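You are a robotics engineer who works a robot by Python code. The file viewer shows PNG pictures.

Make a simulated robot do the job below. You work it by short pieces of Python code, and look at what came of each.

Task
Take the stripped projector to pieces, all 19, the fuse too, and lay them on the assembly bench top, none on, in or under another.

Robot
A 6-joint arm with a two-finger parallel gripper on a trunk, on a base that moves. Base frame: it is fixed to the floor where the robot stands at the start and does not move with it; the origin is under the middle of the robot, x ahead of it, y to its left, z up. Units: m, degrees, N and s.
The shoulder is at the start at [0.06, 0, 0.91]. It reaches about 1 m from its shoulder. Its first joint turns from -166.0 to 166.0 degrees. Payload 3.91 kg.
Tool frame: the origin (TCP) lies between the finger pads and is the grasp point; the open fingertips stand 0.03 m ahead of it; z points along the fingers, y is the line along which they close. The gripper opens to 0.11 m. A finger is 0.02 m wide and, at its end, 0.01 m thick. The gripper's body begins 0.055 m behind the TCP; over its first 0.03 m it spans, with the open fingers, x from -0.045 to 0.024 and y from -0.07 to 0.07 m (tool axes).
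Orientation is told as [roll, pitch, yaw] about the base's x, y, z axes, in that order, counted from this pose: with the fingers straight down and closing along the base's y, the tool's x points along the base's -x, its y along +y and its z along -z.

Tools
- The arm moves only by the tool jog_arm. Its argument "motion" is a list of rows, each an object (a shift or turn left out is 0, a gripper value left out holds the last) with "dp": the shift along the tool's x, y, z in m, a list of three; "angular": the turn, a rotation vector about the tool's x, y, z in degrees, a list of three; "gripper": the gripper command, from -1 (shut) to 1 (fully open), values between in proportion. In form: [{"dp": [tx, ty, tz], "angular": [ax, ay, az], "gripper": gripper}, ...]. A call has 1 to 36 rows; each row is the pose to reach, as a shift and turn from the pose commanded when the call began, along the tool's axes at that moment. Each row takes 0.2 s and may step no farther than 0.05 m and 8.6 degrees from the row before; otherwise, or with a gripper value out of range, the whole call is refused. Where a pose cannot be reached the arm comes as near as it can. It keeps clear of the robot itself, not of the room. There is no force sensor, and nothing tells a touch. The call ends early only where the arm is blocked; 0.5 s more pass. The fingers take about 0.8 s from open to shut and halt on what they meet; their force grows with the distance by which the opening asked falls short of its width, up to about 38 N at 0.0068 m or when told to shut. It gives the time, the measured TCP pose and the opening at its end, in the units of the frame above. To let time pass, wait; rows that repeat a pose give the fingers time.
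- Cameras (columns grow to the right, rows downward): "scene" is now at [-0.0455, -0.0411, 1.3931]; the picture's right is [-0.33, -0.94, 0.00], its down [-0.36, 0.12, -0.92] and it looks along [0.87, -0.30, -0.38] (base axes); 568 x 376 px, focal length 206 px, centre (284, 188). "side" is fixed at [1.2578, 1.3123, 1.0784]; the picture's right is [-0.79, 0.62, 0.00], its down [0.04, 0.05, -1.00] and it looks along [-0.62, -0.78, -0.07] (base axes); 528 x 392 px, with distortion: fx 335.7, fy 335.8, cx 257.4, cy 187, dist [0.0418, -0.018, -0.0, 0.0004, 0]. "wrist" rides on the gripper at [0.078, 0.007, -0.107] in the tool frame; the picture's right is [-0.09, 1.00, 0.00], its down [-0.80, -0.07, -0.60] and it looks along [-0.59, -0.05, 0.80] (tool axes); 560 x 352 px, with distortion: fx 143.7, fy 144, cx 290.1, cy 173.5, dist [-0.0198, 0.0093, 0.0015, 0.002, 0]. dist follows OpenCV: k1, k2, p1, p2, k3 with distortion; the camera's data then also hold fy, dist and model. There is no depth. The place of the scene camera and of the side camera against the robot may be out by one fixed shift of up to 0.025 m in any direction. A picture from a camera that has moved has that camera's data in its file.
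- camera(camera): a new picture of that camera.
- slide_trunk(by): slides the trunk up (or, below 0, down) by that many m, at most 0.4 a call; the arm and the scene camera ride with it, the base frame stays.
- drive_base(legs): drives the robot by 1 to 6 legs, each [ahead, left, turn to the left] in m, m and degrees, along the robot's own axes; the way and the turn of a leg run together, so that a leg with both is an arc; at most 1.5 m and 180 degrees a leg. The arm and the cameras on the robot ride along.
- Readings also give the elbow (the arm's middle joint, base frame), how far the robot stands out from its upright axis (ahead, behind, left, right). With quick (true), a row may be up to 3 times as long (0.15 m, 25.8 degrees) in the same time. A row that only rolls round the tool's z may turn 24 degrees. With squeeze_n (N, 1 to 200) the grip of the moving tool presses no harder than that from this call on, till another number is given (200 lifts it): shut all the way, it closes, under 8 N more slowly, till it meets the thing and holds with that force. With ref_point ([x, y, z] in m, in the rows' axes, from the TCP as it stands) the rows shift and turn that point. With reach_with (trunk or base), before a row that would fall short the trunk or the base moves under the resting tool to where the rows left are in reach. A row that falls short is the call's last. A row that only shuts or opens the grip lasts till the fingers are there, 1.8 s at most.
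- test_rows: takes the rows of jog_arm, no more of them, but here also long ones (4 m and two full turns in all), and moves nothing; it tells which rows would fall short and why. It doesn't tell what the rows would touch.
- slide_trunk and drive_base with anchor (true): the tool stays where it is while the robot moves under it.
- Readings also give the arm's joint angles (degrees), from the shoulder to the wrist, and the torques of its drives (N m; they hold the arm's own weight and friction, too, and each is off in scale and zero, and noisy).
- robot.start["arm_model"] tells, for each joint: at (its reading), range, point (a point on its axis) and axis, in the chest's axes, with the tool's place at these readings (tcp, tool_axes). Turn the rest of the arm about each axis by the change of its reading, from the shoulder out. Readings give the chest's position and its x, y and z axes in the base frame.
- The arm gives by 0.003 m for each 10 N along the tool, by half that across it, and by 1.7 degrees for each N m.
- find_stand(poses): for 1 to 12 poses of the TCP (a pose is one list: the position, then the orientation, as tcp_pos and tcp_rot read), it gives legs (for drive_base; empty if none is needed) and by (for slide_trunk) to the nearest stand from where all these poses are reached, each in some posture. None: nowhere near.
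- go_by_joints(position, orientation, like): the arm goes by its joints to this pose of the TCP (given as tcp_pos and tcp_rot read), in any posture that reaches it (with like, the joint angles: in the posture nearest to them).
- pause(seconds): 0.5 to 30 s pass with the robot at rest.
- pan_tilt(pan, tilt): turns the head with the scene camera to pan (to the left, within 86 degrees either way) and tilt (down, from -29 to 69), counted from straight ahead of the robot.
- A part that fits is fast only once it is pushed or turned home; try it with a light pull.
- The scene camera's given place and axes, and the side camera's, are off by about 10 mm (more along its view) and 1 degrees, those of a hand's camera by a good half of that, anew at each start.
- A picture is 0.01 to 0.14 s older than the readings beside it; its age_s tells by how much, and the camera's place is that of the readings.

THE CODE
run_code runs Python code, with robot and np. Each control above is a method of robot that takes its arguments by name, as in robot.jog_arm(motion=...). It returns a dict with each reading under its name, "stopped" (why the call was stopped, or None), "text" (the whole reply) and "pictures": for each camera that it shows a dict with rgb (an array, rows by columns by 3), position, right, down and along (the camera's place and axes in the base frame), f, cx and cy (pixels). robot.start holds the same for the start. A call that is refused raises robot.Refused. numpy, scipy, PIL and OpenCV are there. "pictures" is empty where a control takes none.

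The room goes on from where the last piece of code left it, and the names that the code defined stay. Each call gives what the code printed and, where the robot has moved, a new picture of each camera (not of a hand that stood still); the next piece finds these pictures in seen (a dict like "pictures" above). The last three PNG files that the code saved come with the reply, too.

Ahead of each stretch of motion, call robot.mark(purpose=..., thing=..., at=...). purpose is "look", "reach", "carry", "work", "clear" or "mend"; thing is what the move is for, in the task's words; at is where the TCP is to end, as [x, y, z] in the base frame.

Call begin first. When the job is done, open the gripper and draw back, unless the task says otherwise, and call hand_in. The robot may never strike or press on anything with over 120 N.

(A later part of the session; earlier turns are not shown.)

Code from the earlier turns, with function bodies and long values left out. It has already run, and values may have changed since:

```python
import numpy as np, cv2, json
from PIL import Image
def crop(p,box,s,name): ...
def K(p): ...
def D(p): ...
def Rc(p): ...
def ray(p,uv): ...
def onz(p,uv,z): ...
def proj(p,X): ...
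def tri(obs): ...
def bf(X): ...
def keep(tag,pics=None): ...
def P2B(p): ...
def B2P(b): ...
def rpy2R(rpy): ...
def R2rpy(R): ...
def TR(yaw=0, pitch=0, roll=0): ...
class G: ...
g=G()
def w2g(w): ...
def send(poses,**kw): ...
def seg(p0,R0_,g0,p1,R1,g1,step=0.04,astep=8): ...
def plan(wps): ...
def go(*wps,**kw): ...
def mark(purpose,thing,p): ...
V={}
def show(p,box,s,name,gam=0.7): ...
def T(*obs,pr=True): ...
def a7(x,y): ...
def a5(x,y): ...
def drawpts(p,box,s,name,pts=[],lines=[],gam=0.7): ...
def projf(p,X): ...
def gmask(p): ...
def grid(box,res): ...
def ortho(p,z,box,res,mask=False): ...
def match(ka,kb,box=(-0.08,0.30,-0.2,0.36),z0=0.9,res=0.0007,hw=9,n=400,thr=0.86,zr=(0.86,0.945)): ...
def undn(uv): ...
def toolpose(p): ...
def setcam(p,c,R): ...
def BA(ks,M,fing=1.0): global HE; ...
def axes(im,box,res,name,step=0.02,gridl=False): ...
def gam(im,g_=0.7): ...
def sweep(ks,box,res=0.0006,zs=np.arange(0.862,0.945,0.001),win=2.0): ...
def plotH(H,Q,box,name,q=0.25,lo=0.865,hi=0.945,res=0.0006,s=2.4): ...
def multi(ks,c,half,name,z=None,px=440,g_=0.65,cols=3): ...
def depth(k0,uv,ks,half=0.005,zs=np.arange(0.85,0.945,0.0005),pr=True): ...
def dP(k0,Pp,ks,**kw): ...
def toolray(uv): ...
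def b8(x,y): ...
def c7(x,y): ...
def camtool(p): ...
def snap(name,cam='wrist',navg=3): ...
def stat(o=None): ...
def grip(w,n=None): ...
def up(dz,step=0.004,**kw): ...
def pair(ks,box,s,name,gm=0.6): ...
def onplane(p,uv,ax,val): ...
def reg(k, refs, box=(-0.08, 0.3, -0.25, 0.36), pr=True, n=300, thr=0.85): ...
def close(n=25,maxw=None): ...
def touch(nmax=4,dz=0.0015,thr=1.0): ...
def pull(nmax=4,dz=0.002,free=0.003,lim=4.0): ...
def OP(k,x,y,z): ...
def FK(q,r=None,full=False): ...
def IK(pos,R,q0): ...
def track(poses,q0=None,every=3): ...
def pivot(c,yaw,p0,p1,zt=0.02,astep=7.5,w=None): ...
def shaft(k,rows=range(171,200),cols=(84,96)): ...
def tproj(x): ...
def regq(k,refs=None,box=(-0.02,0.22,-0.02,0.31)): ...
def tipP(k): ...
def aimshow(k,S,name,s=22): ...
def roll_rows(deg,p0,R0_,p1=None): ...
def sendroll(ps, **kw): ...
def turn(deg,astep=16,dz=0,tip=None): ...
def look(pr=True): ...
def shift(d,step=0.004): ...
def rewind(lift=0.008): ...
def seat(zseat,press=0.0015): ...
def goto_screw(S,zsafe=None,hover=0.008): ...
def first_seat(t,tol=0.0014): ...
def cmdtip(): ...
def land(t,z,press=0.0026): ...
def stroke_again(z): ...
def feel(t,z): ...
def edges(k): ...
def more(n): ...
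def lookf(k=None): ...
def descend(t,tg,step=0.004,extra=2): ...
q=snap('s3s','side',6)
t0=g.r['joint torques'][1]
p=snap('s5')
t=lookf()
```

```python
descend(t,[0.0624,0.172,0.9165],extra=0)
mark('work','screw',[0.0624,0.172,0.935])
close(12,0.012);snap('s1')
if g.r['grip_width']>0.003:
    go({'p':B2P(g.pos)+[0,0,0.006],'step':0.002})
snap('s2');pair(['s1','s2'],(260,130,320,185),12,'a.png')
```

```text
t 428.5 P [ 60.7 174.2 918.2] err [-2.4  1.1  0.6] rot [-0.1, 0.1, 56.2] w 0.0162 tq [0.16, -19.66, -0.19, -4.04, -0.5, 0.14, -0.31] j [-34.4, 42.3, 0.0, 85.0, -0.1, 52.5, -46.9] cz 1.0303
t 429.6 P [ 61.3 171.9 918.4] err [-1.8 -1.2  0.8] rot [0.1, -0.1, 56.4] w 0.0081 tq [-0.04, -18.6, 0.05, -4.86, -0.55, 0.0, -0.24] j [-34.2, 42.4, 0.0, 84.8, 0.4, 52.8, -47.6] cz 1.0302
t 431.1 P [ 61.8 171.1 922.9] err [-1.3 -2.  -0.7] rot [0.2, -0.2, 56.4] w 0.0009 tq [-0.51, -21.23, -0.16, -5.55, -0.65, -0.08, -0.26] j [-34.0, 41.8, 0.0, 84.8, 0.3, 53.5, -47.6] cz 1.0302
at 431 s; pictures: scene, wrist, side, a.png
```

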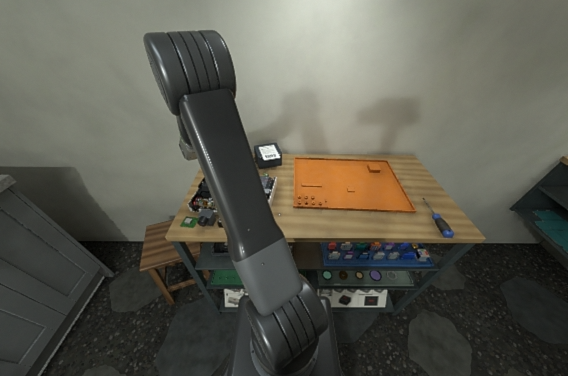

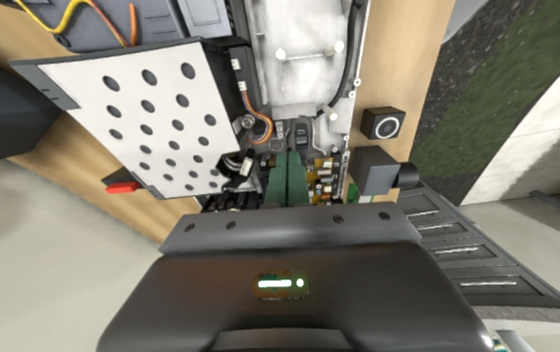

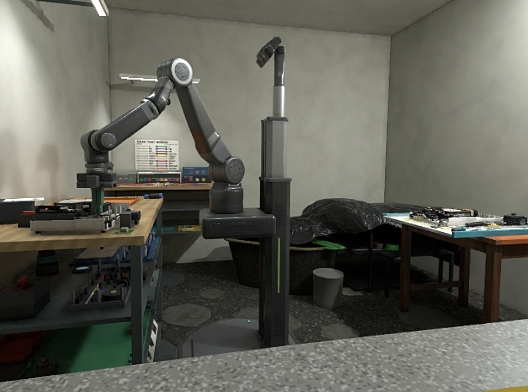

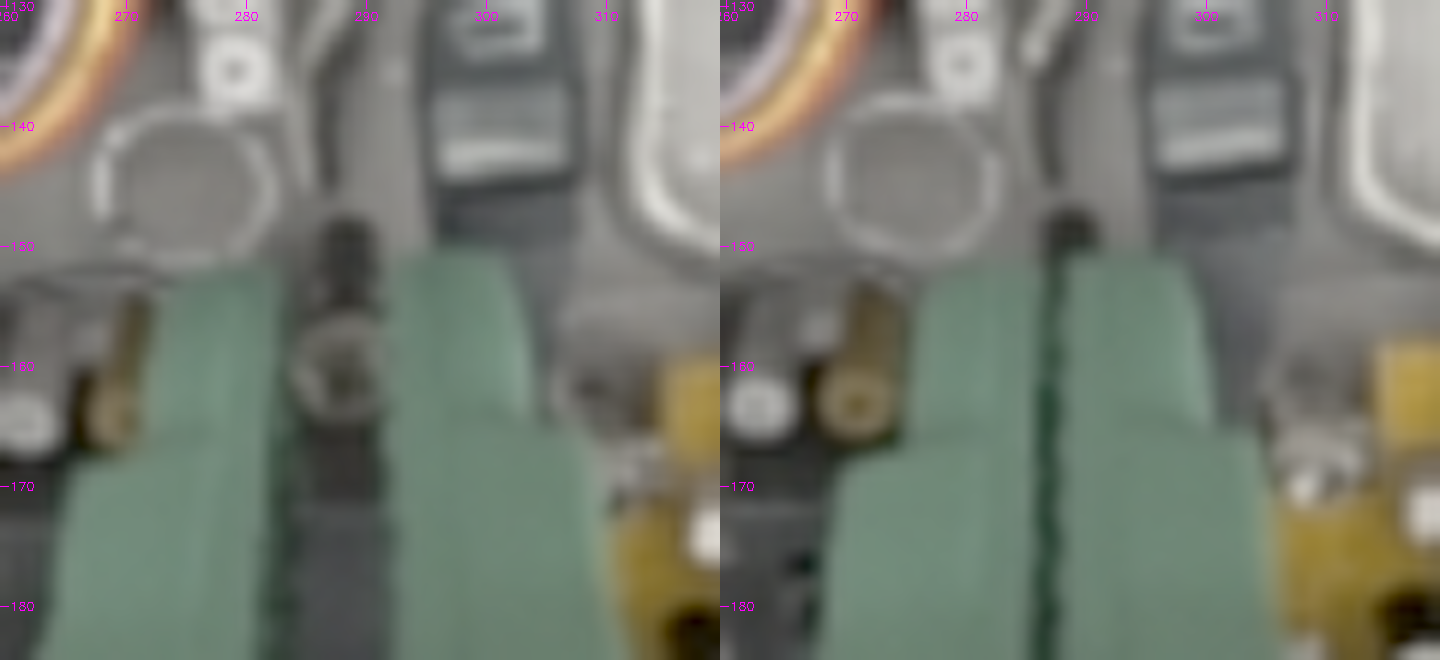

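```python
mark('mend','screw',[0.0624,0.169,0.916])
go({'p':B2P(g.pos)+[0,-0.003,0.001],'w':0.014},squeeze_n=200)
t=lookf();show(V[g.k],(255,130,325,185),14,'a.png',0.6)
print(onplane(V[g.k],(288,160),2,0.889))
for uv in [(301,144),(301,148)]: depth('s1',uv,['t99','t98','l4','d1'],zs=np.arange(0.87,0.9,0.0005))
multi(['t99','s1',g.k,'t98'],[0.06,0.172,0.889],0.02,'b.png',px=380,cols=4,g_=0.6)
```

```text
t 431.9 P [ 61.9 166.2 924.2] err [-1.3 -3.9 -0.4] rot [0.2, 0.0, 56.2] w 0.0136 tq [-0.32, -20.49, -0.31, -5.76, -0.68, -0.08, -0.24] j [-33.8, 41.4, 0.0, 85.3, 0.1, 53.3, -47.7] cz 1.0302
   t100 tcp [ 62.6 167.6 924.2] cmd [ 63.1 170.2 924.6]
[0.0632 0.1727 0.889 ]
[ 46.  160.4 880.5] ncc [0.97 0.86 0.86 0.85] each [877.5 880.5 880.  880.5]
[ 46.  167.2 876.5] ncc [0.84 0.31 0.63 0.27] each [882.5 877.  876.  877. ]
at 432 s; pictures: scene, wrist, side, a.png, b.png
```

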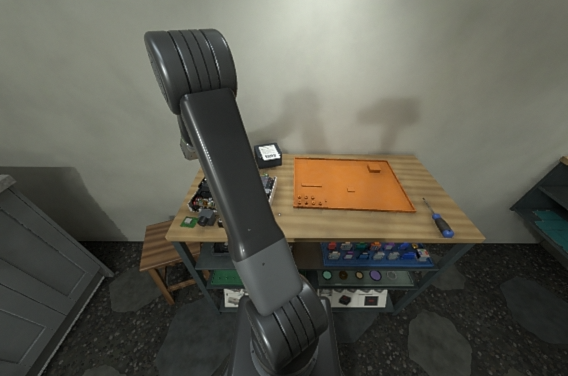

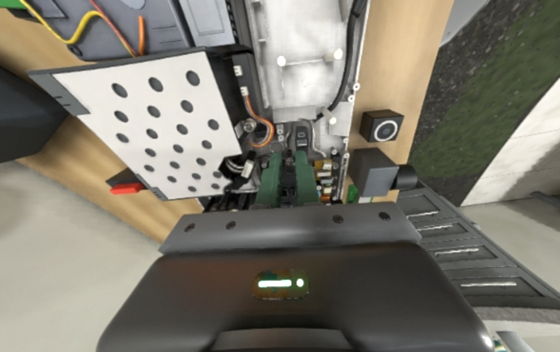

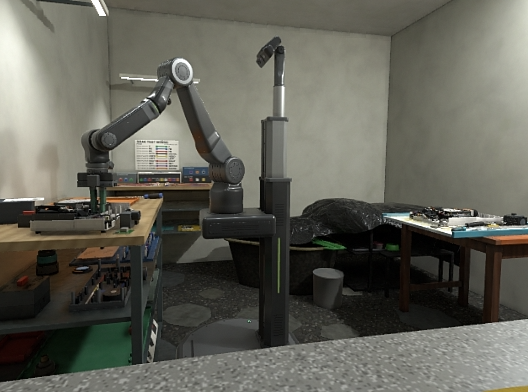

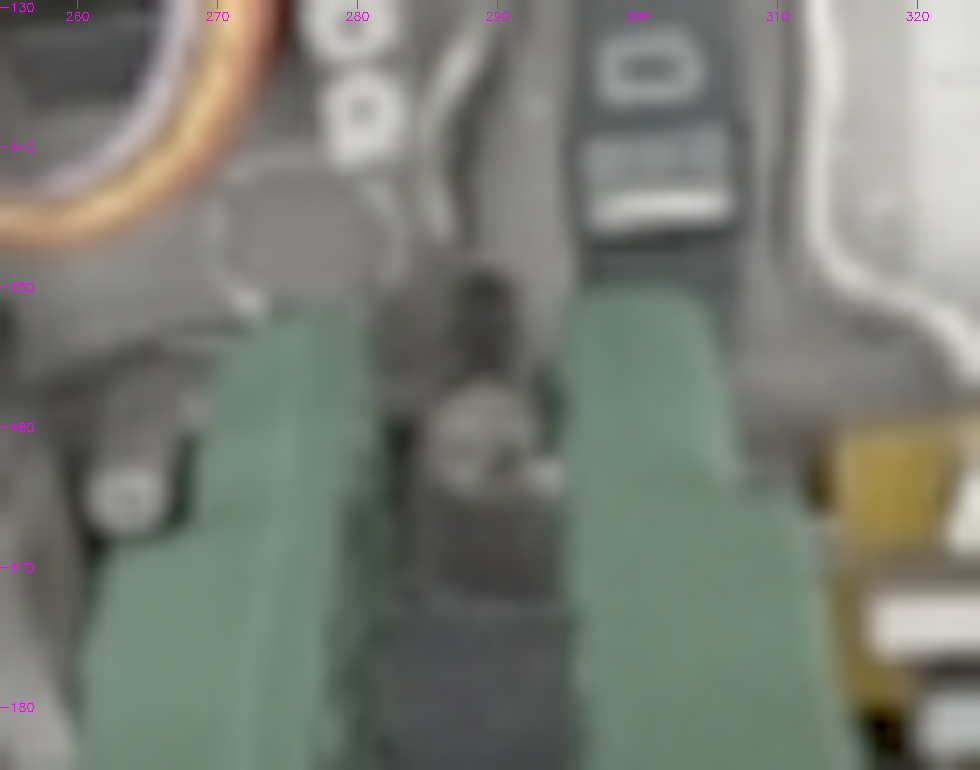

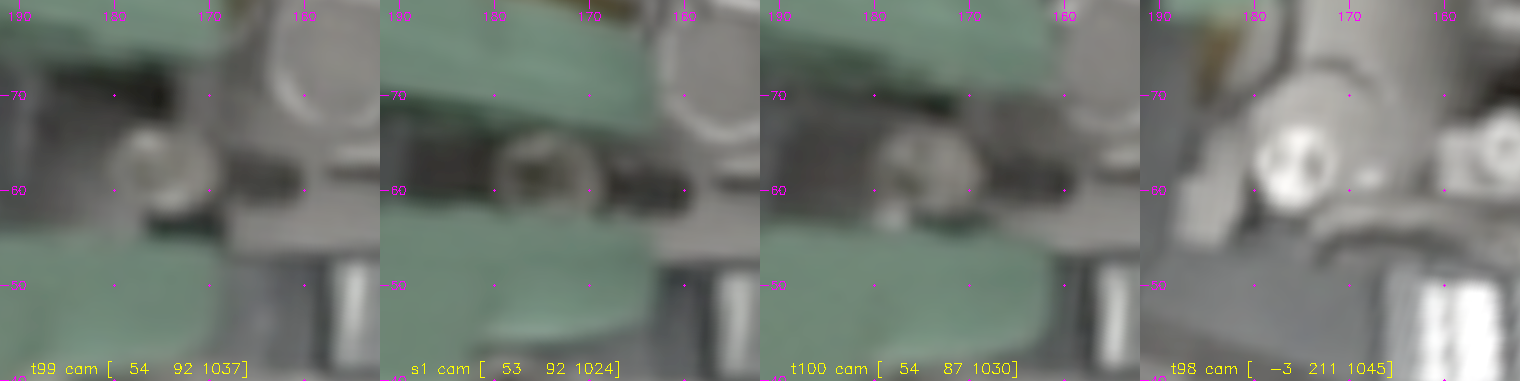

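```python
snap('c1','scene')
show(V['t100'],(190,60,390,260),4,'a.png')
multi(['t100','t99','t98','s5','s4','s2'],(0.062,0.172,0.891),0.025,'b.png')
show(V['c1'],(140,60,440,300),4,'c.png')
stat()
```

```text
t 431.9 P [ 61.9 166.2 924.2] err [-1.3 -3.9 -0.4] rot [0.2, 0.0, 56.2] w 0.0136 tq [-0.32, -20.49, -0.31, -5.76, -0.68, -0.08, -0.24] j [-33.8, 41.4, 0.0, 85.3, 0.1, 53.3, -47.7] cz 1.0302
at 432 s; pictures: a.png, b.png, c.png
```

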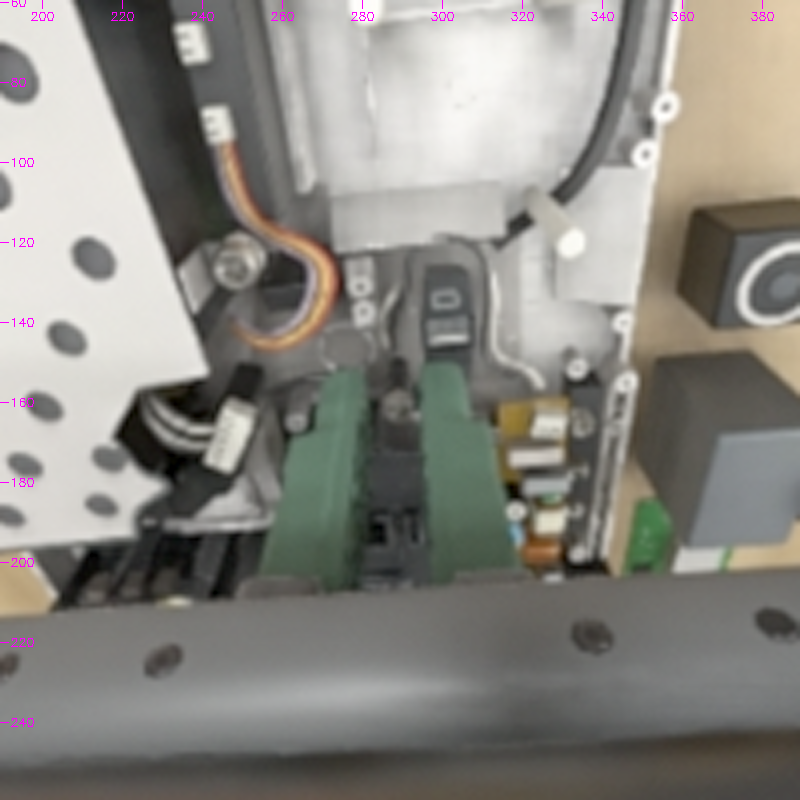

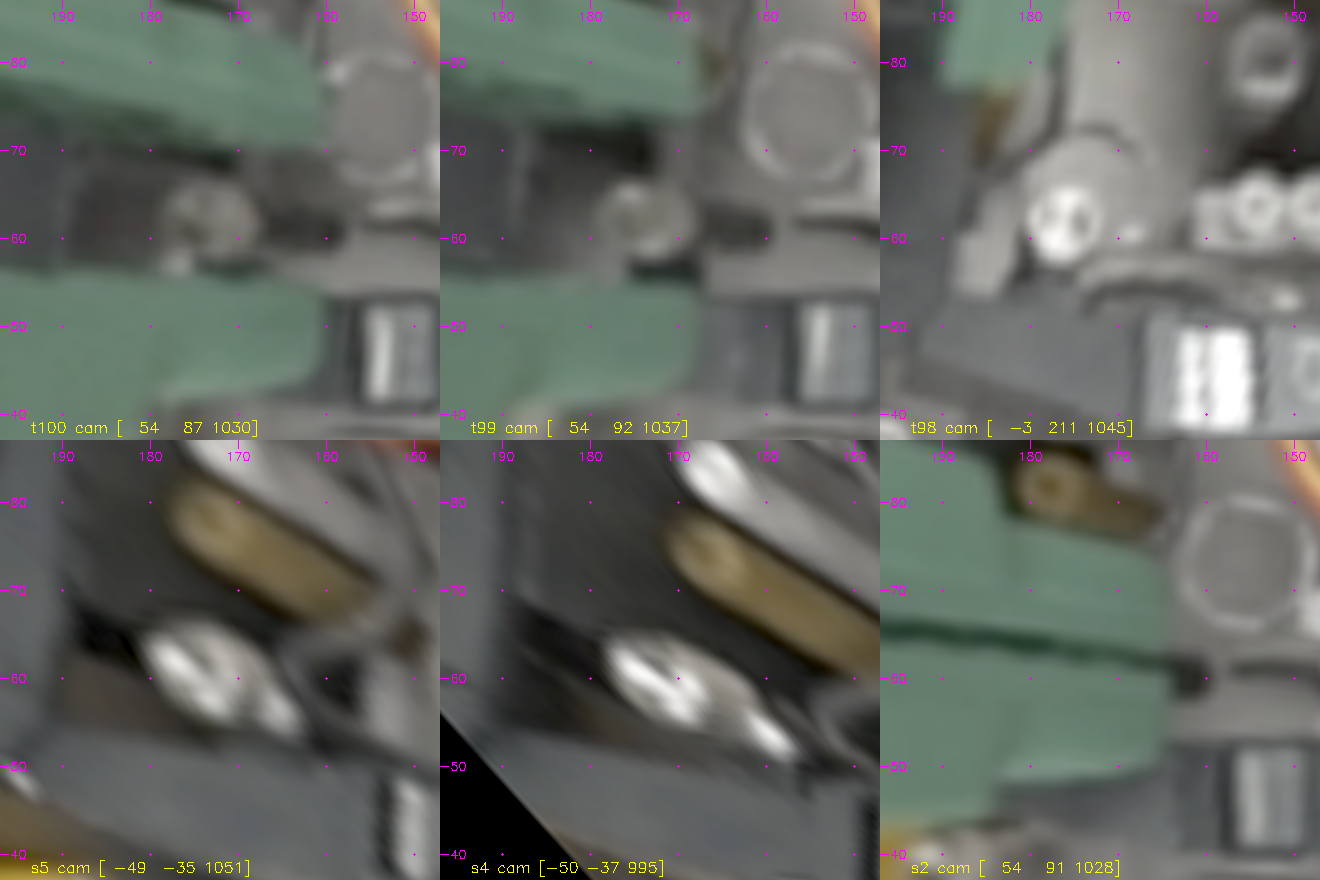

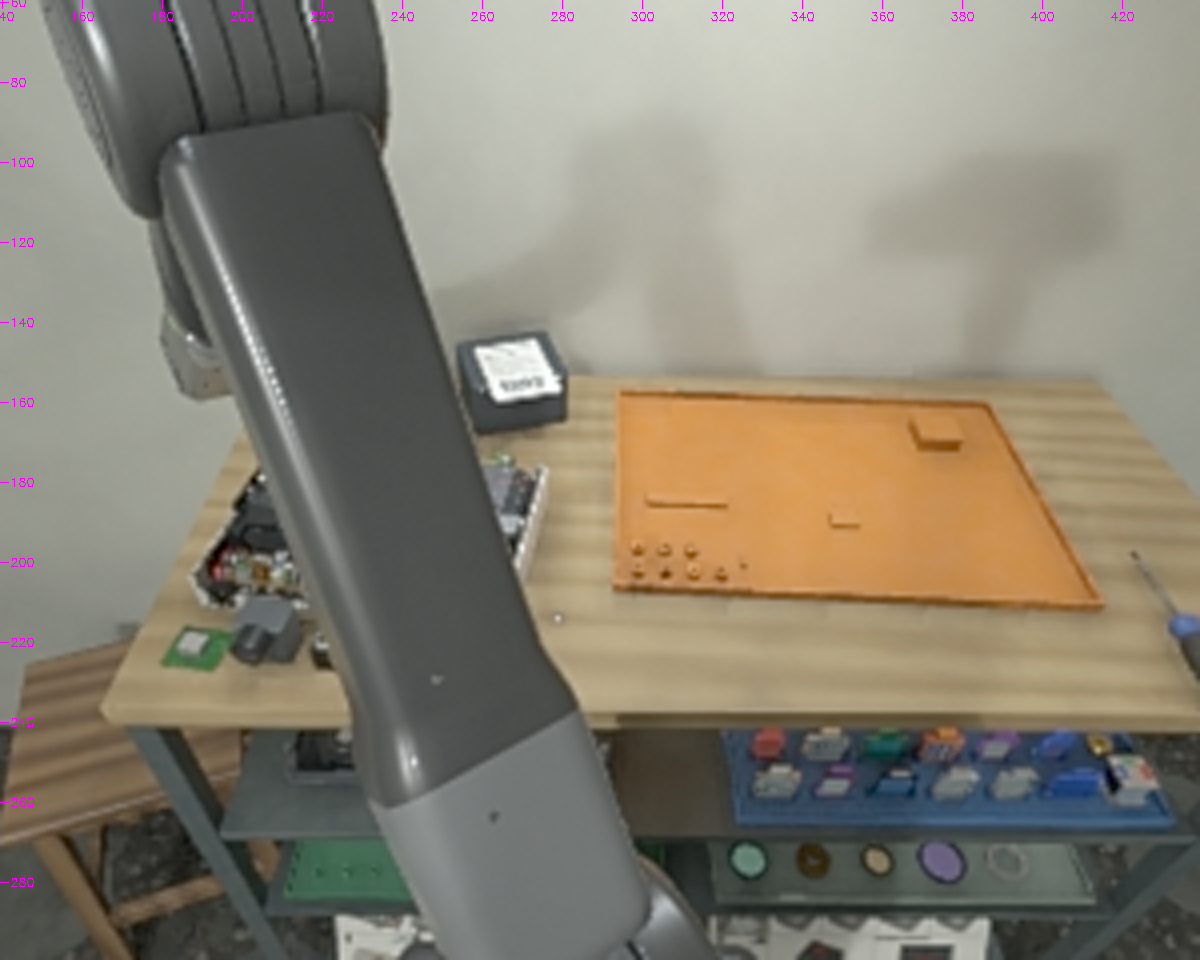

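```python
t=np.array([0.0626,0.1676,0.9242])
mark('mend','duct screw',(0.0623,0.169,0.916))
descend(t,(0.0623,0.1690,0.9165),extra=1)
t=lookf()
show(V[g.k],(240,110,340,210),7,'a.png')
```

```text
t 432.7 P [ 61.3 168.6 917.4] err [-1.5 -2.9  0.5] rot [0.1, 0.0, 56.5] w 0.0136 tq [-0.03, -20.86, -0.22, -4.75, -0.56, 0.0, -0.29] j [-34.0, 42.2, 0.0, 85.4, 0.1, 52.4, -47.6] cz 1.0303
t 433.1 P [ 61.4 168.5 917.3] err [-1.4 -3.   1.6] rot [0.0, -0.1, 56.3] w 0.0136 tq [-0.24, -18.22, -0.15, -4.74, -0.4, -0.09, -0.29] j [-33.9, 42.2, 0.0, 85.4, 0.1, 52.3, -47.6] cz 1.0303
   t101 tcp [ 62.3 169.  916.8] cmd [ 62.8 171.6 915.7]
at 433 s; pictures: scene, wrist, side, a.png
```

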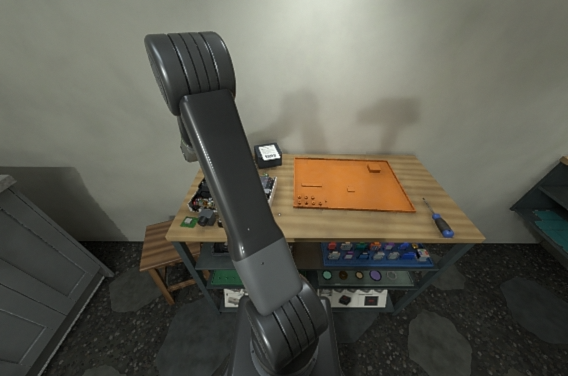

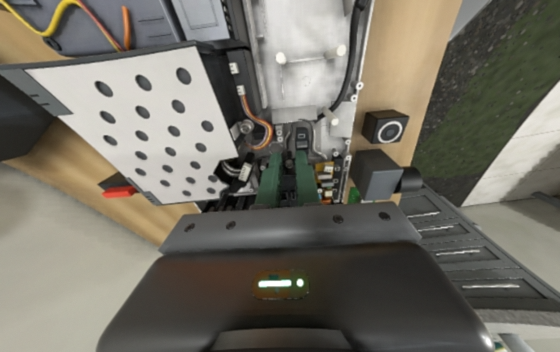

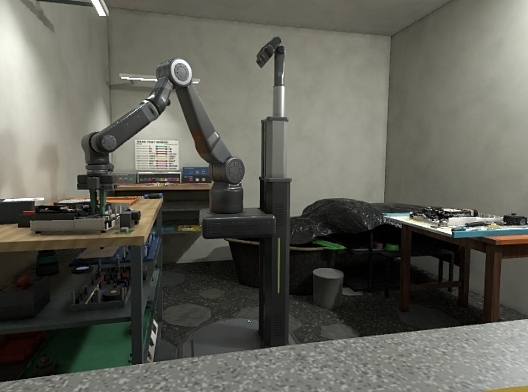

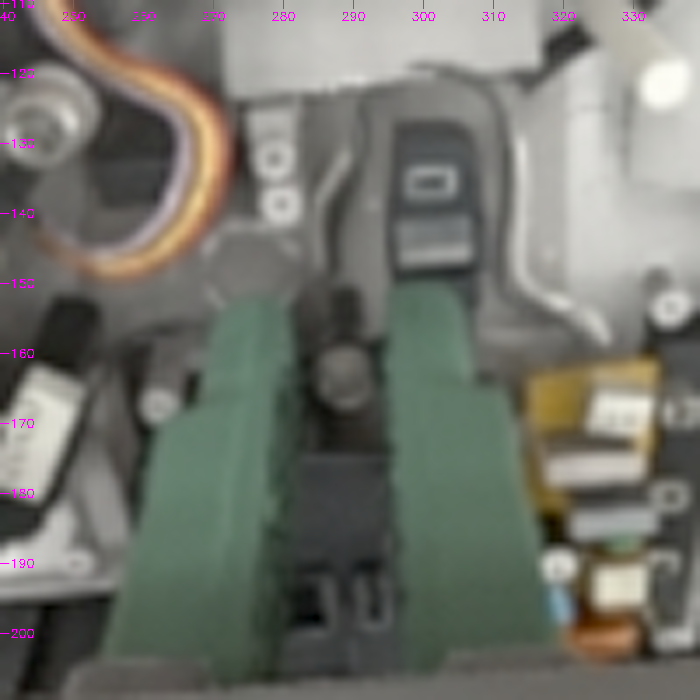

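```python
up(0.0008)
close(20,0.009)
t=lookf();k1=g.k
mark('carry','duct screw',(0.075,-0.045,0.890))
up(0.004,step=0.002)
t=lookf()
pair([k1,g.k],(255,125,325,195),9,'a.png')
```

```text
t 433.4 P [ 61.4 168.5 917.2] err [-1.4 -3.   0.7] rot [0.1, -0.1, 56.3] w 0.0136 tq [-0.27, -19.46, -0.15, -4.78, -0.4, 0.17, -0.3] j [-33.9, 42.2, 0.0, 85.4, 0.2, 52.3, -47.7] cz 1.0303
t 434.2 P [ 61.2 168.6 917.4] err [-1.6 -2.9  0.9] rot [0.3, -0.3, 56.3] w 0.008 tq [-1.47, -19.42, -0.12, -3.77, -0.29, 0.1, -0.19] j [-33.9, 42.2, 0.0, 85.3, 0.3, 52.4, -47.8] cz 1.0303
   t102 tcp [ 62.3 169.1 917. ] cmd [ 62.8 171.6 916.5]
t 435.5 P [ 61.5 169.9 919.9] err [-1.4 -1.7 -0.6] rot [0.0, -0.1, 56.2] w 0.0 tq [-0.8, -21.15, -0.01, -5.9, -0.61, 0.04, -0.26] j [-34.0, 41.9, 0.0, 85.2, 0.0, 52.8, -47.5] cz 1.0302
   t103 tcp [ 62.7 169.2 919.9] cmd [ 62.8 171.6 920.5]
at 435 s; pictures: scene, wrist, side, a.png
```

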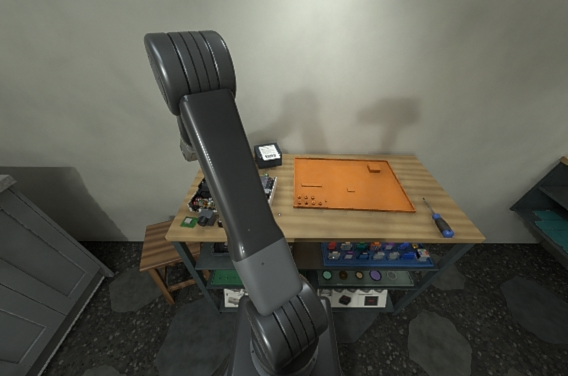

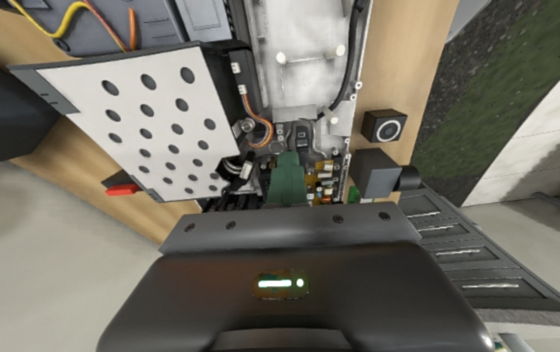

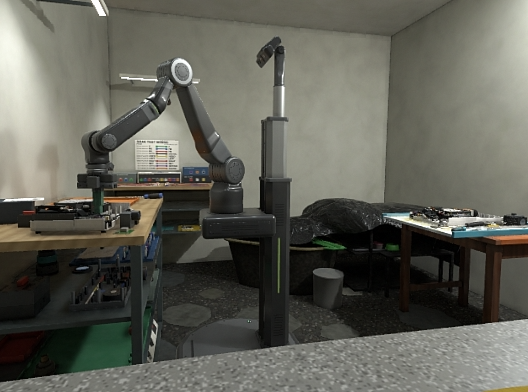

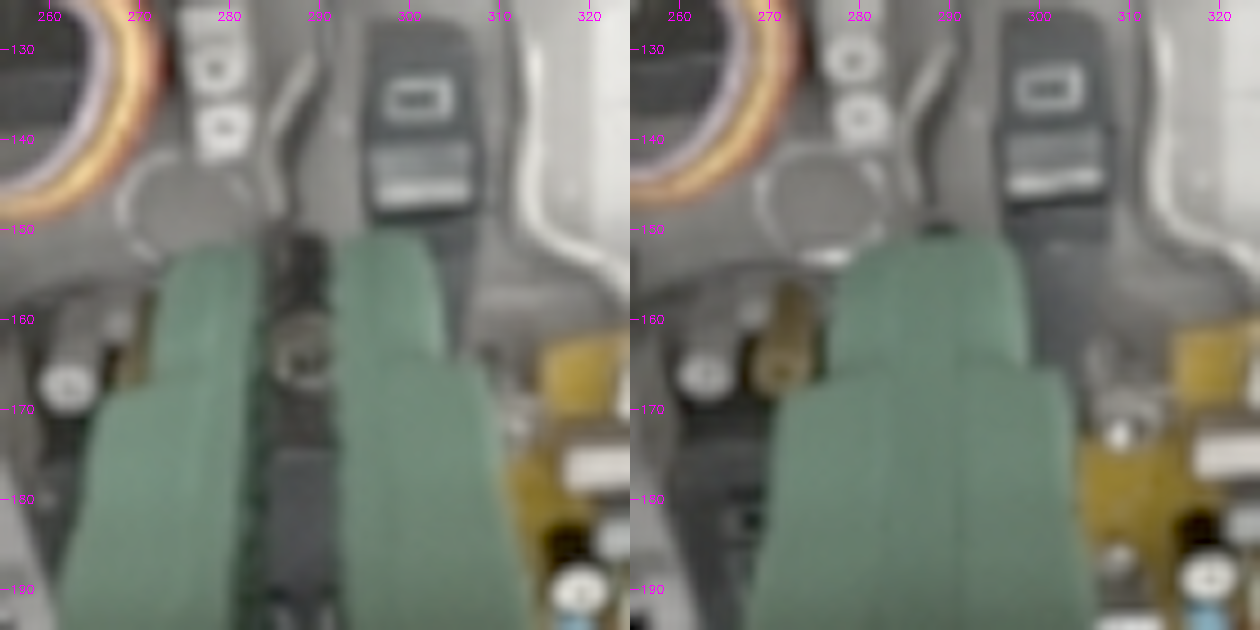

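```python
for i in range(1,98):
    k='t%d'%i;p=V[k]
    t,R=camtool(p); tip=B2P(t+R@np.array([0,0,0.158]))
    r=p.get('r')
    print(k,r['time_s'],(tip*1000).round(1),'j7',r['joint angles'][6],'tq',r['joint torques'][1],r['joint torques'][3],'cmdz',round(p['cmd'][0][2]*1000-158,1))
```

```text
t1 125.8 [ 71.2 203.8 904.6] j7 164.9 tq -20.35 -8.07 cmdz 905.6
t2 126.4 [ 72.2 202.2 904.1] j7 164.6 tq -21.54 -7.85 cmdz 905.1
t3 127.2 [ 73.2 202.  900.3] j7 164.7 tq -18.36 -6.95 cmdz 899.0
t4 128.7 [ 74.8 201.1 899.4] j7 104.2 tq -20.71 -7.47 cmdz 899.0
t5 132.4 [ 73.1 202.9 899.9] j7 -165.4 tq -19.27 -6.17 cmdz 899.5
t6 136.5 [ 71.3 203.3 907.8] j7 165.1 tq -20.3 -8.25 cmdz 907.5
t7 137.2 [ 72.8 201.5 905.1] j7 164.7 tq -20.6 -7.84 cmdz 904.4
t8 138.1 [ 73.3 202.  900.8] j7 165.1 tq -17.52 -5.47 cmdz 898.0
t9 139.4 [ 74.6 201.1 900.1] j7 104.5 tq -19.31 -6.46 cmdz 898.0
t10 143.3 [ 72.7 203.1 900.4] j7 -165.1 tq -18.32 -5.26 cmdz 898.5
t11 147.4 [ 72.3 201.3 904.6] j7 165.1 tq -20.52 -8.16 cmdz 904.5
t12 148.4 [ 73.1 202.3 901.3] j7 165.0 tq -16.68 -5.83 cmdz 899.1
t13 155.6 [ 73.3 203.4 900.3] j7 -165.9 tq -20.15 -7.35 cmdz 899.8
t14 159.5 [ 73.2 201.8 906.2] j7 165.1 tq -21.01 -7.81 cmdz 905.8
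t15 160.5 [ 73.  202.  901.3] j7 165.2 tq -18.75 -6.18 cmdz 898.7
t16 165.2 [ 72.9 203.3 900.4] j7 -166.1 tq -18.43 -7.17 cmdz 899.4
t17 166.6 [ 71.1 202.4 924.6] j7 -166.2 tq -20.62 -8.55 cmdz 924.4
t18 170.4 [ 59.3 172.7 896.6] j7 165.1 tq -20.11 -7.57 cmdz 896.0
t19 170.8 [ 58.7 174.8 893.6] j7 165.3 tq -19.87 -7.75 cmdz 893.4
t20 171.8 [ 60.7 174.7 889. ] j7 165.1 tq -15.5 -5.43 cmdz 886.3
t21 176.5 [ 60.5 175.4 888.7] j7 -166.0 tq -16.32 -5.57 cmdz 886.8
t22 180.5 [ 59.2 175.1 892.5] j7 164.8 tq -19.42 -7.66 cmdz 892.8
t23 181.2 [ 60.7 174.7 889.6] j7 164.8 tq -17.49 -7.1 cmdz 888.3
t24 185.8 [ 60.4 175.4 889.4] j7 -165.9 tq -20.2 -7.97 cmdz 889.0
t25 189.7 [ 60.1 173.4 894.8] j7 165.0 tq -19.38 -7.92 cmdz 895.0
t26 190.6 [ 60.7 174.5 890.2] j7 164.9 tq -17.49 -6.12 cmdz 888.8
t27 195.2 [ 60.5 175.4 889.9] j7 -166.1 tq -18.18 -7.63 cmdz 889.5
t28 199.3 [ 62.  175.3 894. ] j7 165.4 tq -20.51 -7.79 cmdz 895.5
t29 199.8 [ 60.4 173.8 894.6] j7 165.3 tq -19.73 -7.74 cmdz 895.5
t30 200.8 [ 60.7 174.5 890.8] j7 165.5 tq -18.43 -6.05 cmdz 890.0
t31 205.3 [ 60.  175.5 890.5] j7 -166.3 tq -17.91 -7.48 cmdz 890.7
t32 209.2 [ 58.9 175.8 896.8] j7 164.7 tq -19.47 -7.79 cmdz 896.7
t33 210.0 [ 60.7 173.2 896.8] j7 164.8 tq -19.8 -8.12 cmdz 896.7
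t34 210.7 [ 60.6 174.  891.4] j7 164.7 tq -17.64 -5.94 cmdz 889.7
t35 216.8 [ 60.4 174.8 890.6] j7 -166.0 tq -19.75 -8.03 cmdz 890.4
t36 222.0 [ 86.6 118.2 924.9] j7 164.8 tq -18.95 -8.23 cmdz 924.0
t37 222.8 [ 87.6 121.3 921.8] j7 164.9 tq -18.74 -8.34 cmdz 921.1
t38 224.0 [ 87.8 120.2 918.7] j7 165.5 tq -13.53 -4.94 cmdz 913.9
t39 225.8 [ 90.9 120.3 917.3] j7 65.2 tq -16.15 -6.11 cmdz 915.4
t40 227.4 [ 91.1 123.2 917. ] j7 -15.2 tq -16.39 -6.6 cmdz 915.4
t41 229.8 [ 87.7 121.2 918.4] j7 -165.8 tq -16.96 -6.58 cmdz 916.4
t42 233.6 [ 89.6 121.4 922.9] j7 165.3 tq -19.03 -7.98 cmdz 922.4
t43 234.1 [ 87.9 120.7 922.5] j7 165.2 tq -19.32 -8.0 cmdz 922.4
t44 235.2 [ 88.1 120.3 919.5] j7 165.0 tq -16.46 -6.02 cmdz 917.5
t45 239.8 [ 87.7 121.1 919. ] j7 -166.1 tq -17.35 -6.59 cmdz 918.2
t46 243.9 [ 85.7 119.  924.1] j7 164.7 tq -18.82 -8.41 cmdz 924.2
t47 244.5 [ 87.6 119.9 923. ] j7 165.2 tq -19.45 -8.02 cmdz 924.2
t48 245.3 [ 88.2 120.3 920.4] j7 165.2 tq -18.93 -8.43 cmdz 919.4
t49 249.9 [ 89.9 122.  921.7] j7 -165.7 tq -19.11 -7.89 cmdz 920.1
t50 254.0 [ 89.5 120.6 925.6] j7 164.5 tq -18.96 -8.2 cmdz 926.1
t51 254.6 [ 87.2 120.7 925.7] j7 164.6 tq -19.35 -8.1 cmdz 926.1
t52 255.6 [ 86.6 119.6 921. ] j7 164.4 tq -18.42 -7.97 cmdz 921.4
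t53 260.1 [ 88.6 121.  921.6] j7 -165.7 tq -19.43 -7.96 cmdz 922.1
t54 264.2 [ 88.2 120.5 925.1] j7 164.9 tq -18.66 -8.21 cmdz 924.7
t55 265.3 [ 87.9 120.1 919.9] j7 164.4 tq -16.06 -5.51 cmdz 916.6
t56 269.9 [ 87.5 121.1 919.5] j7 -165.5 tq -16.69 -6.11 cmdz 917.1
t57 274.1 [ 87.8 119.6 925.2] j7 164.8 tq -18.79 -7.99 cmdz 925.0
t58 275.2 [ 87.8 120.3 920.6] j7 164.9 tq -15.19 -5.85 cmdz 916.9
t59 280.0 [ 87.6 121.3 919.8] j7 -166.0 tq -17.16 -6.31 cmdz 917.4
t60 283.9 [ 87.3 120.8 924.9] j7 165.0 tq -18.89 -8.52 cmdz 925.3
t61 284.9 [ 88.2 120.2 921. ] j7 164.6 tq -14.15 -5.52 cmdz 917.2
t62 292.2 [ 87.5 121.5 920.1] j7 -165.3 tq -15.91 -5.43 cmdz 917.7
t63 297.6 [135.2 230.6 921.7] j7 164.9 tq -24.43 -8.55 cmdz 922.0
t64 298.7 [134.8 232.2 914.3] j7 165.3 tq -19.77 -5.94 cmdz 911.5
t65 301.2 [138.3 234.  913.5] j7 15.0 tq -19.19 -5.83 cmdz 911.0
t66 303.9 [133.9 233.1 913.7] j7 -165.5 tq -20.42 -5.88 cmdz 911.4
t67 307.9 [135.  232.9 918.6] j7 164.7 tq -25.12 -8.52 cmdz 919.2
t68 308.9 [134.7 232.2 914.7] j7 164.5 tq -18.55 -5.28 cmdz 911.1
t69 313.5 [133.9 233.  914.1] j7 -165.7 tq -19.39 -5.24 cmdz 911.6
t70 317.6 [134.4 232.9 920. ] j7 164.8 tq -24.07 -8.62 cmdz 919.6
t71 318.6 [134.9 232.  916.1] j7 164.7 tq -17.3 -5.07 cmdz 911.5
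t72 323.2 [135.5 234.  913.7] j7 -165.6 tq -19.7 -5.5 cmdz 912.0
t73 327.2 [134.2 231.8 918.6] j7 164.6 tq -23.94 -8.78 cmdz 919.2
t74 328.4 [134.4 231.8 916.9] j7 164.4 tq -16.66 -4.65 cmdz 911.1
t75 329.3 [135.  230.2 917.5] j7 164.4 tq -24.83 -8.14 cmdz 919.2
t76 330.4 [134.7 231.5 916.8] j7 164.6 tq -17.03 -4.47 cmdz 911.1
t77 331.4 [135.1 231.7 918.4] j7 164.5 tq -24.78 -8.16 cmdz 919.2
t78 332.5 [135.8 234.  914.7] j7 164.6 tq -18.59 -5.13 cmdz 911.1
t79 333.5 [133.8 232.3 918.1] j7 164.6 tq -24.04 -8.62 cmdz 919.2
t80 334.4 [135.6 233.9 915. ] j7 164.5 tq -19.52 -5.84 cmdz 912.0
t81 337.1 [136.8 233.  914.2] j7 -0.4 tq -19.74 -6.31 cmdz 912.0
t82 339.8 [135.8 234.2 914.2] j7 -165.9 tq -21.91 -6.68 cmdz 912.4
t83 343.8 [135.6 233.5 920. ] j7 165.2 tq -24.17 -9.02 cmdz 919.7
t84 344.8 [135.3 234.1 915.2] j7 165.2 tq -18.75 -5.89 cmdz 911.6
t85 352.0 [135.4 234.4 914.3] j7 -165.8 tq -21.42 -6.62 cmdz 912.1
t86 356.5 [162.9 234.5 918.3] j7 165.3 tq -25.95 -8.62 cmdz 920.0
t87 357.6 [163.4 234.  912.7] j7 164.8 tq -21.39 -6.52 cmdz 910.5
t88 362.2 [163.4 234.3 912.3] j7 -165.6 tq -22.12 -6.8 cmdz 910.2
t89 366.4 [163.8 232.7 917.4] j7 164.7 tq -25.67 -8.87 cmdz 918.0
t90 367.4 [163.7 234.1 913.5] j7 164.7 tq -19.66 -5.76 cmdz 909.9
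t91 372.1 [163.7 234.2 913. ] j7 -165.8 tq -20.0 -5.66 cmdz 910.4
t92 376.0 [164.  234.  916.7] j7 165.1 tq -26.33 -8.4 cmdz 918.7
t93 377.1 [163.4 234.  913.2] j7 165.0 tq -20.21 -5.79 cmdz 910.6
t94 381.7 [163.6 234.1 913.8] j7 -165.8 tq -21.13 -6.5 cmdz 911.1
t95 385.7 [163.1 233.3 918. ] j7 164.9 tq -25.5 -8.33 cmdz 919.5
t96 386.8 [163.6 234.1 914.5] j7 164.8 tq -19.91 -5.13 cmdz 911.4
t97 391.5 [163.9 234.2 914.2] j7 -165.9 tq -21.65 -6.25 cmdz 911.9
at 435 s; pictures: none, as the robot has not moved
```

```python
mark('clear','duct screw',(0.0625,0.169,0.935))
go({'p':B2P(g.pos)+[0,0,0.006],'w':0.008,'step':0.006},{'p':B2P(g.pos)+[0,0,0.016],'w':0.016,'step':0.006})
t=lookf()
pair(['t101','t102',g.k],(265,135,315,185),9,'a.png')
multi(['t100','t101',g.k,'t99','t98','s2'],(0.062,0.172,0.891),0.02,'b.png')
```

```text
t 436.3 P [ 60.3 169.1 935.9] err [-2.5 -2.4 -0.6] rot [0.1, 0.1, 56.4] w 0.0161 tq [-0.61, -20.12, -0.09, -6.17, -0.66, 0.04, -0.23] j [-34.1, 40.4, 0.0, 84.7, 0.0, 55.0, -47.5] cz 1.0302
   t104 tcp [ 61.8 169.4 936.4] cmd [ 62.8 171.6 936.5]
at 436 s; pictures: scene, wrist, side, a.png, b.png
```

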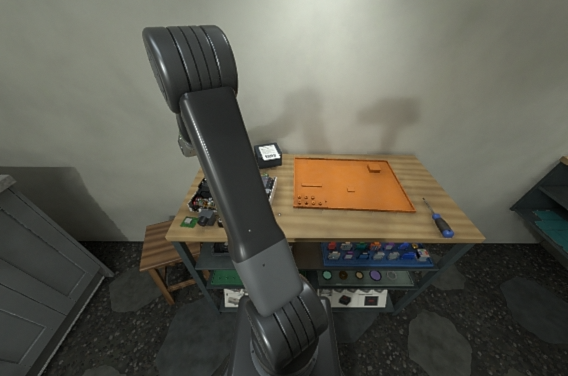

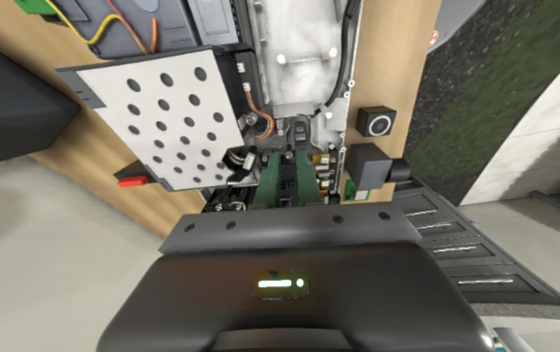

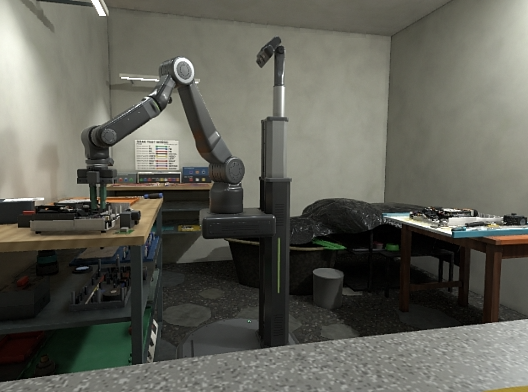

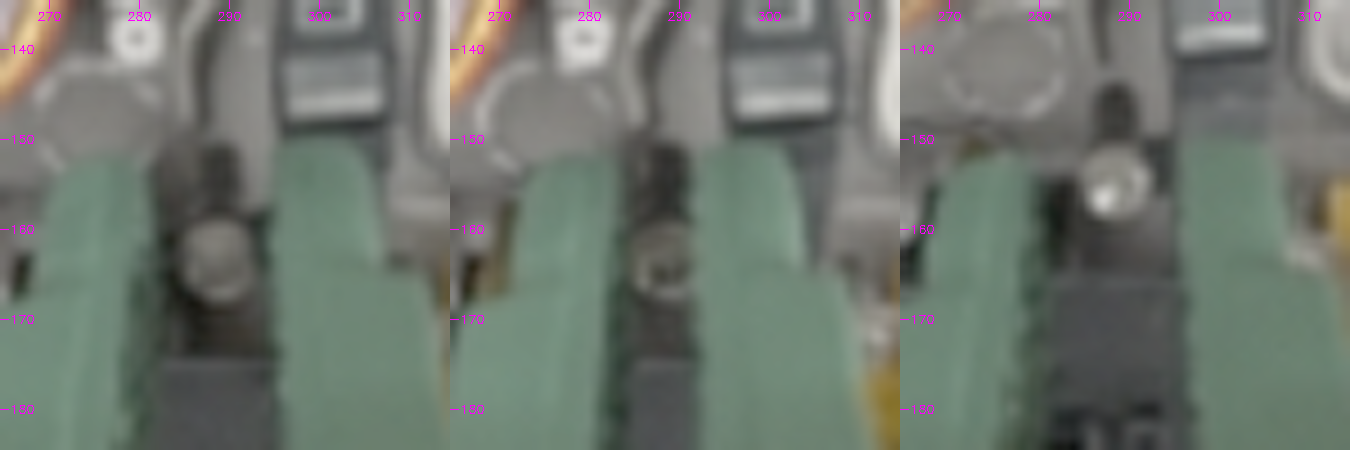

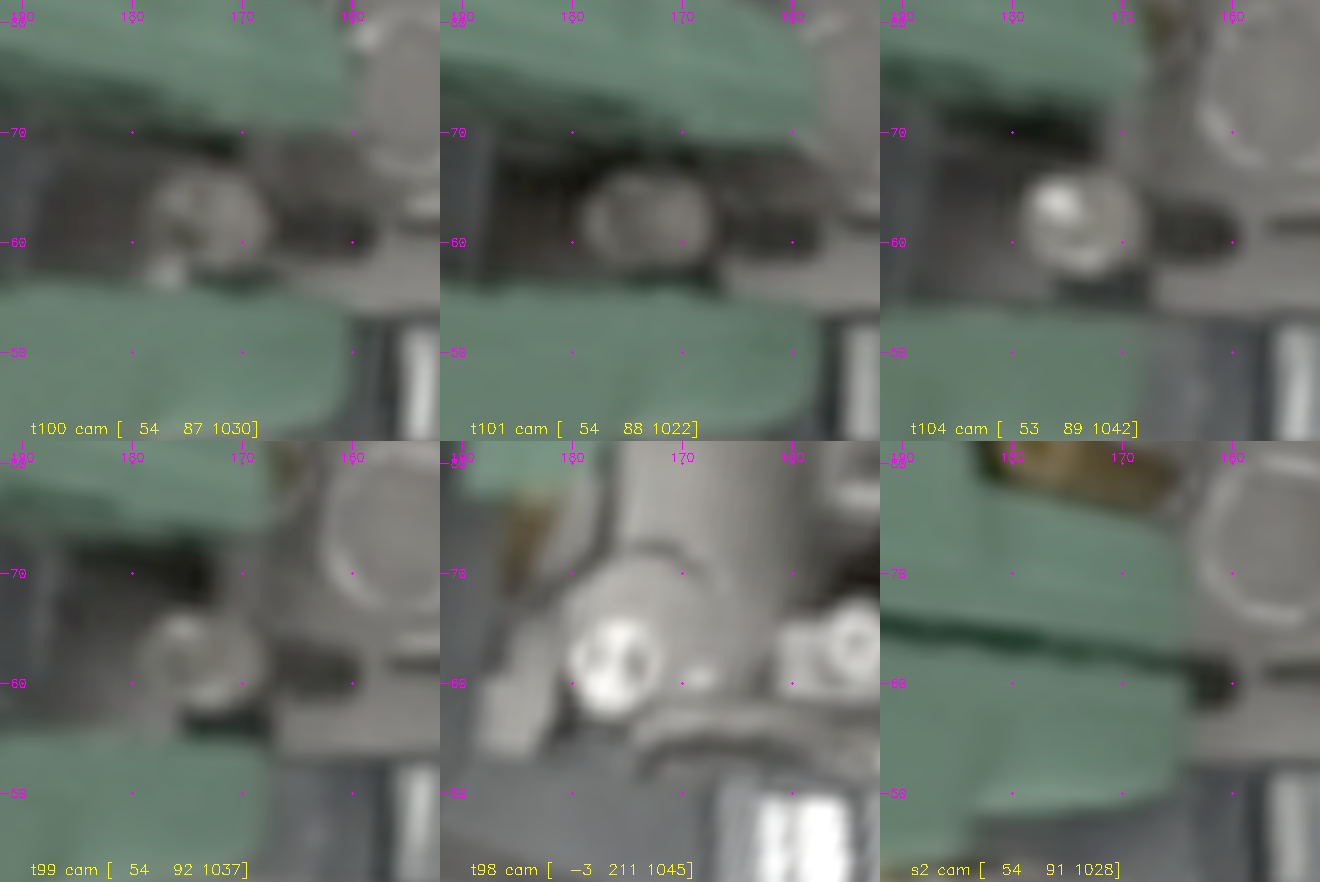

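```python
c=P2B(np.array([0.062,0.175,0.888]))
L=[]
for k,p in V.items():
    if 'tcp' not in p: continue
    uv=projf(p,c);d=np.linalg.norm(np.array(p['position'])-c)
    if 20<uv[0]<540 and 5<uv[1]<200: L.append((round(d*1000),k,np.round(uv).astype(int).tolist(),np.round(B2P(p['position'])*1000).astype(int).tolist()))
L.sort()
for l in L[:60]: print(l)
```

```text
(159, 's1', [288, 160], [53, 92, 1024])
(160, 't101', [289, 164], [54, 88, 1022])
(160, 't102', [289, 163], [54, 88, 1022])
(162, 't103', [289, 162], [54, 89, 1025])
(163, 'd2', [262, 146], [-5, 210, 1033])
(164, 'd3', [262, 146], [-6, 211, 1033])
(164, 'l2', [235, 56], [74, 219, 1045])
(164, 's2', [288, 158], [54, 91, 1028])
(166, 'd4', [262, 145], [-5, 211, 1035])
(167, 't100', [289, 161], [54, 87, 1030])
(171, 't99', [290, 155], [54, 92, 1037])
(173, 'l3', [238, 55], [76, 220, 1054])
(174, 't98', [264, 140], [-3, 211, 1045])
(177, 'k2', [354, 173], [-40, 112, 1018])
(177, 'k3', [354, 173], [-40, 112, 1018])
(177, 't104', [288, 155], [53, 89, 1042])
(179, 'd1', [264, 138], [-4, 210, 1051])
(179, 'k4', [353, 170], [-40, 112, 1022])
(179, 'p2', [333, 125], [4, 129, 1051])
(179, 'p3', [333, 125], [4, 129, 1051])
(185, 'p1', [333, 125], [2, 129, 1057])
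(188, 'l1', [245, 63], [69, 220, 1071])
(196, 'm2', [343, 160], [-39, 115, 1045])
(199, 'm3', [343, 159], [-39, 114, 1049])
(211, 'k1', [339, 153], [-40, 116, 1063])
(211, 'n2', [393, 159], [-36, 60, 1035])
(214, 'n3', [390, 157], [-36, 60, 1040])
(225, 'm1', [339, 150], [-44, 112, 1077])
(226, 'n1', [385, 149], [-34, 58, 1056])
(228, 'w3', [240, 105], [26, 247, 1101])
(232, 'w4', [359, 89], [32, 87, 1100])
(246, 'l4', [256, 59], [75, 220, 1130])
(248, 'w2', [251, 24], [107, 217, 1128])
(250, 'w2b', [253, 22], [111, 216, 1130])
(263, 's4', [517, 183], [-50, -37, 995])
(273, 'm4', [327, 136], [-43, 117, 1133])
(273, 's3', [488, 168], [-49, -37, 1019])
(276, 't20', [289, 121], [110, 238, 1153])
(276, 't21', [289, 121], [134, 207, 1152])
(277, 't23', [289, 121], [110, 239, 1153])
(277, 't24', [289, 121], [136, 206, 1153])
(277, 't26', [289, 121], [112, 238, 1153])
(277, 't27', [289, 121], [136, 207, 1153])
(278, 't30', [289, 121], [108, 237, 1155])
(278, 't31', [289, 121], [133, 206, 1155])
(278, 't34', [289, 121], [112, 236, 1155])
(278, 't35', [289, 121], [136, 205, 1154])
(279, 't22', [290, 120], [109, 239, 1156])
(280, 'e62', [299, 105], [88, 126, 1163])
(280, 't19', [290, 120], [109, 239, 1157])
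(281, 't25', [289, 120], [110, 238, 1158])
(281, 't28', [288, 121], [112, 239, 1158])
(281, 't29', [289, 120], [109, 237, 1158])
(283, 'e61', [274, 112], [-5, 205, 1161])
(283, 'e9', [282, 102], [13, 152, 1165])
(283, 't18', [289, 119], [109, 237, 1160])
(283, 't33', [288, 119], [112, 236, 1160])
(284, 't32', [290, 120], [109, 238, 1161])
(288, 's5', [458, 154], [-49, -35, 1051])
(290, 't65', [271, 58], [62, 205, 1177])
at 436 s; pictures: none, as the robot has not moved
```

```python
def crops(ks,c,half,s,name,cols=3,gm=0.6):
    ims=[]
    for k in ks:
        uv=np.round(projf(V[k],P2B(np.array(c)))).astype(int)
        im=np.pad(V[k]['rgb'],((200,200),(200,200),(0,0)))[uv[1]-half+200:uv[1]+half+200,uv[0]-half+200:uv[0]+half+200].astype(np.float32)/255
        im=cv2.resize(im,None,fx=s,fy=s,interpolation=cv2.INTER_LANCZOS4);im=(np.clip(im,0,1)**gm*255).astype(np.uint8).copy()
        for x in range(int(np.ceil((uv[0]-half)/10))*10,uv[0]+half,10):
            X=int((x-uv[0]+half+.5)*s);cv2.line(im,(X,0),(X,8),(255,0,255),1);cv2.putText(im,str(x),(X-12,20),0,0.4,(255,0,255),1)
        for y in range(int(np.ceil((uv[1]-half)/10))*10,uv[1]+half,10):
            Y=int((y-uv[1]+half+.5)*s);cv2.line(im,(0,Y),(8,Y),(255,0,255),1);cv2.putText(im,str(y),(10,Y+4),0,0.4,(255,0,255),1)
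        cv2.putText(im,k+' %s'%(np.round(B2P(V[k]['position'])*1000).astype(int)),(30,im.shape[0]-8),0,0.5,(255,255,0),1);ims.append(im)
    while len(ims)%cols: ims.append(ims[0]*0)
    Image.fromarray(np.vstack([np.hstack(ims[i:i+cols]) for i in range(0,len(ims),cols)])).save(name)
crops(['d2','t98','l2','k2','p2','n2','s4','s3','s5'],(0.062,0.175,0.888),24,9,'a.png')
multi(['d2','t98','l2','k2','p2','n2'],(0.062,0.175,0.886),0.025,'b.png')
```

```text
at 436 s; pictures: a.png, b.png
```

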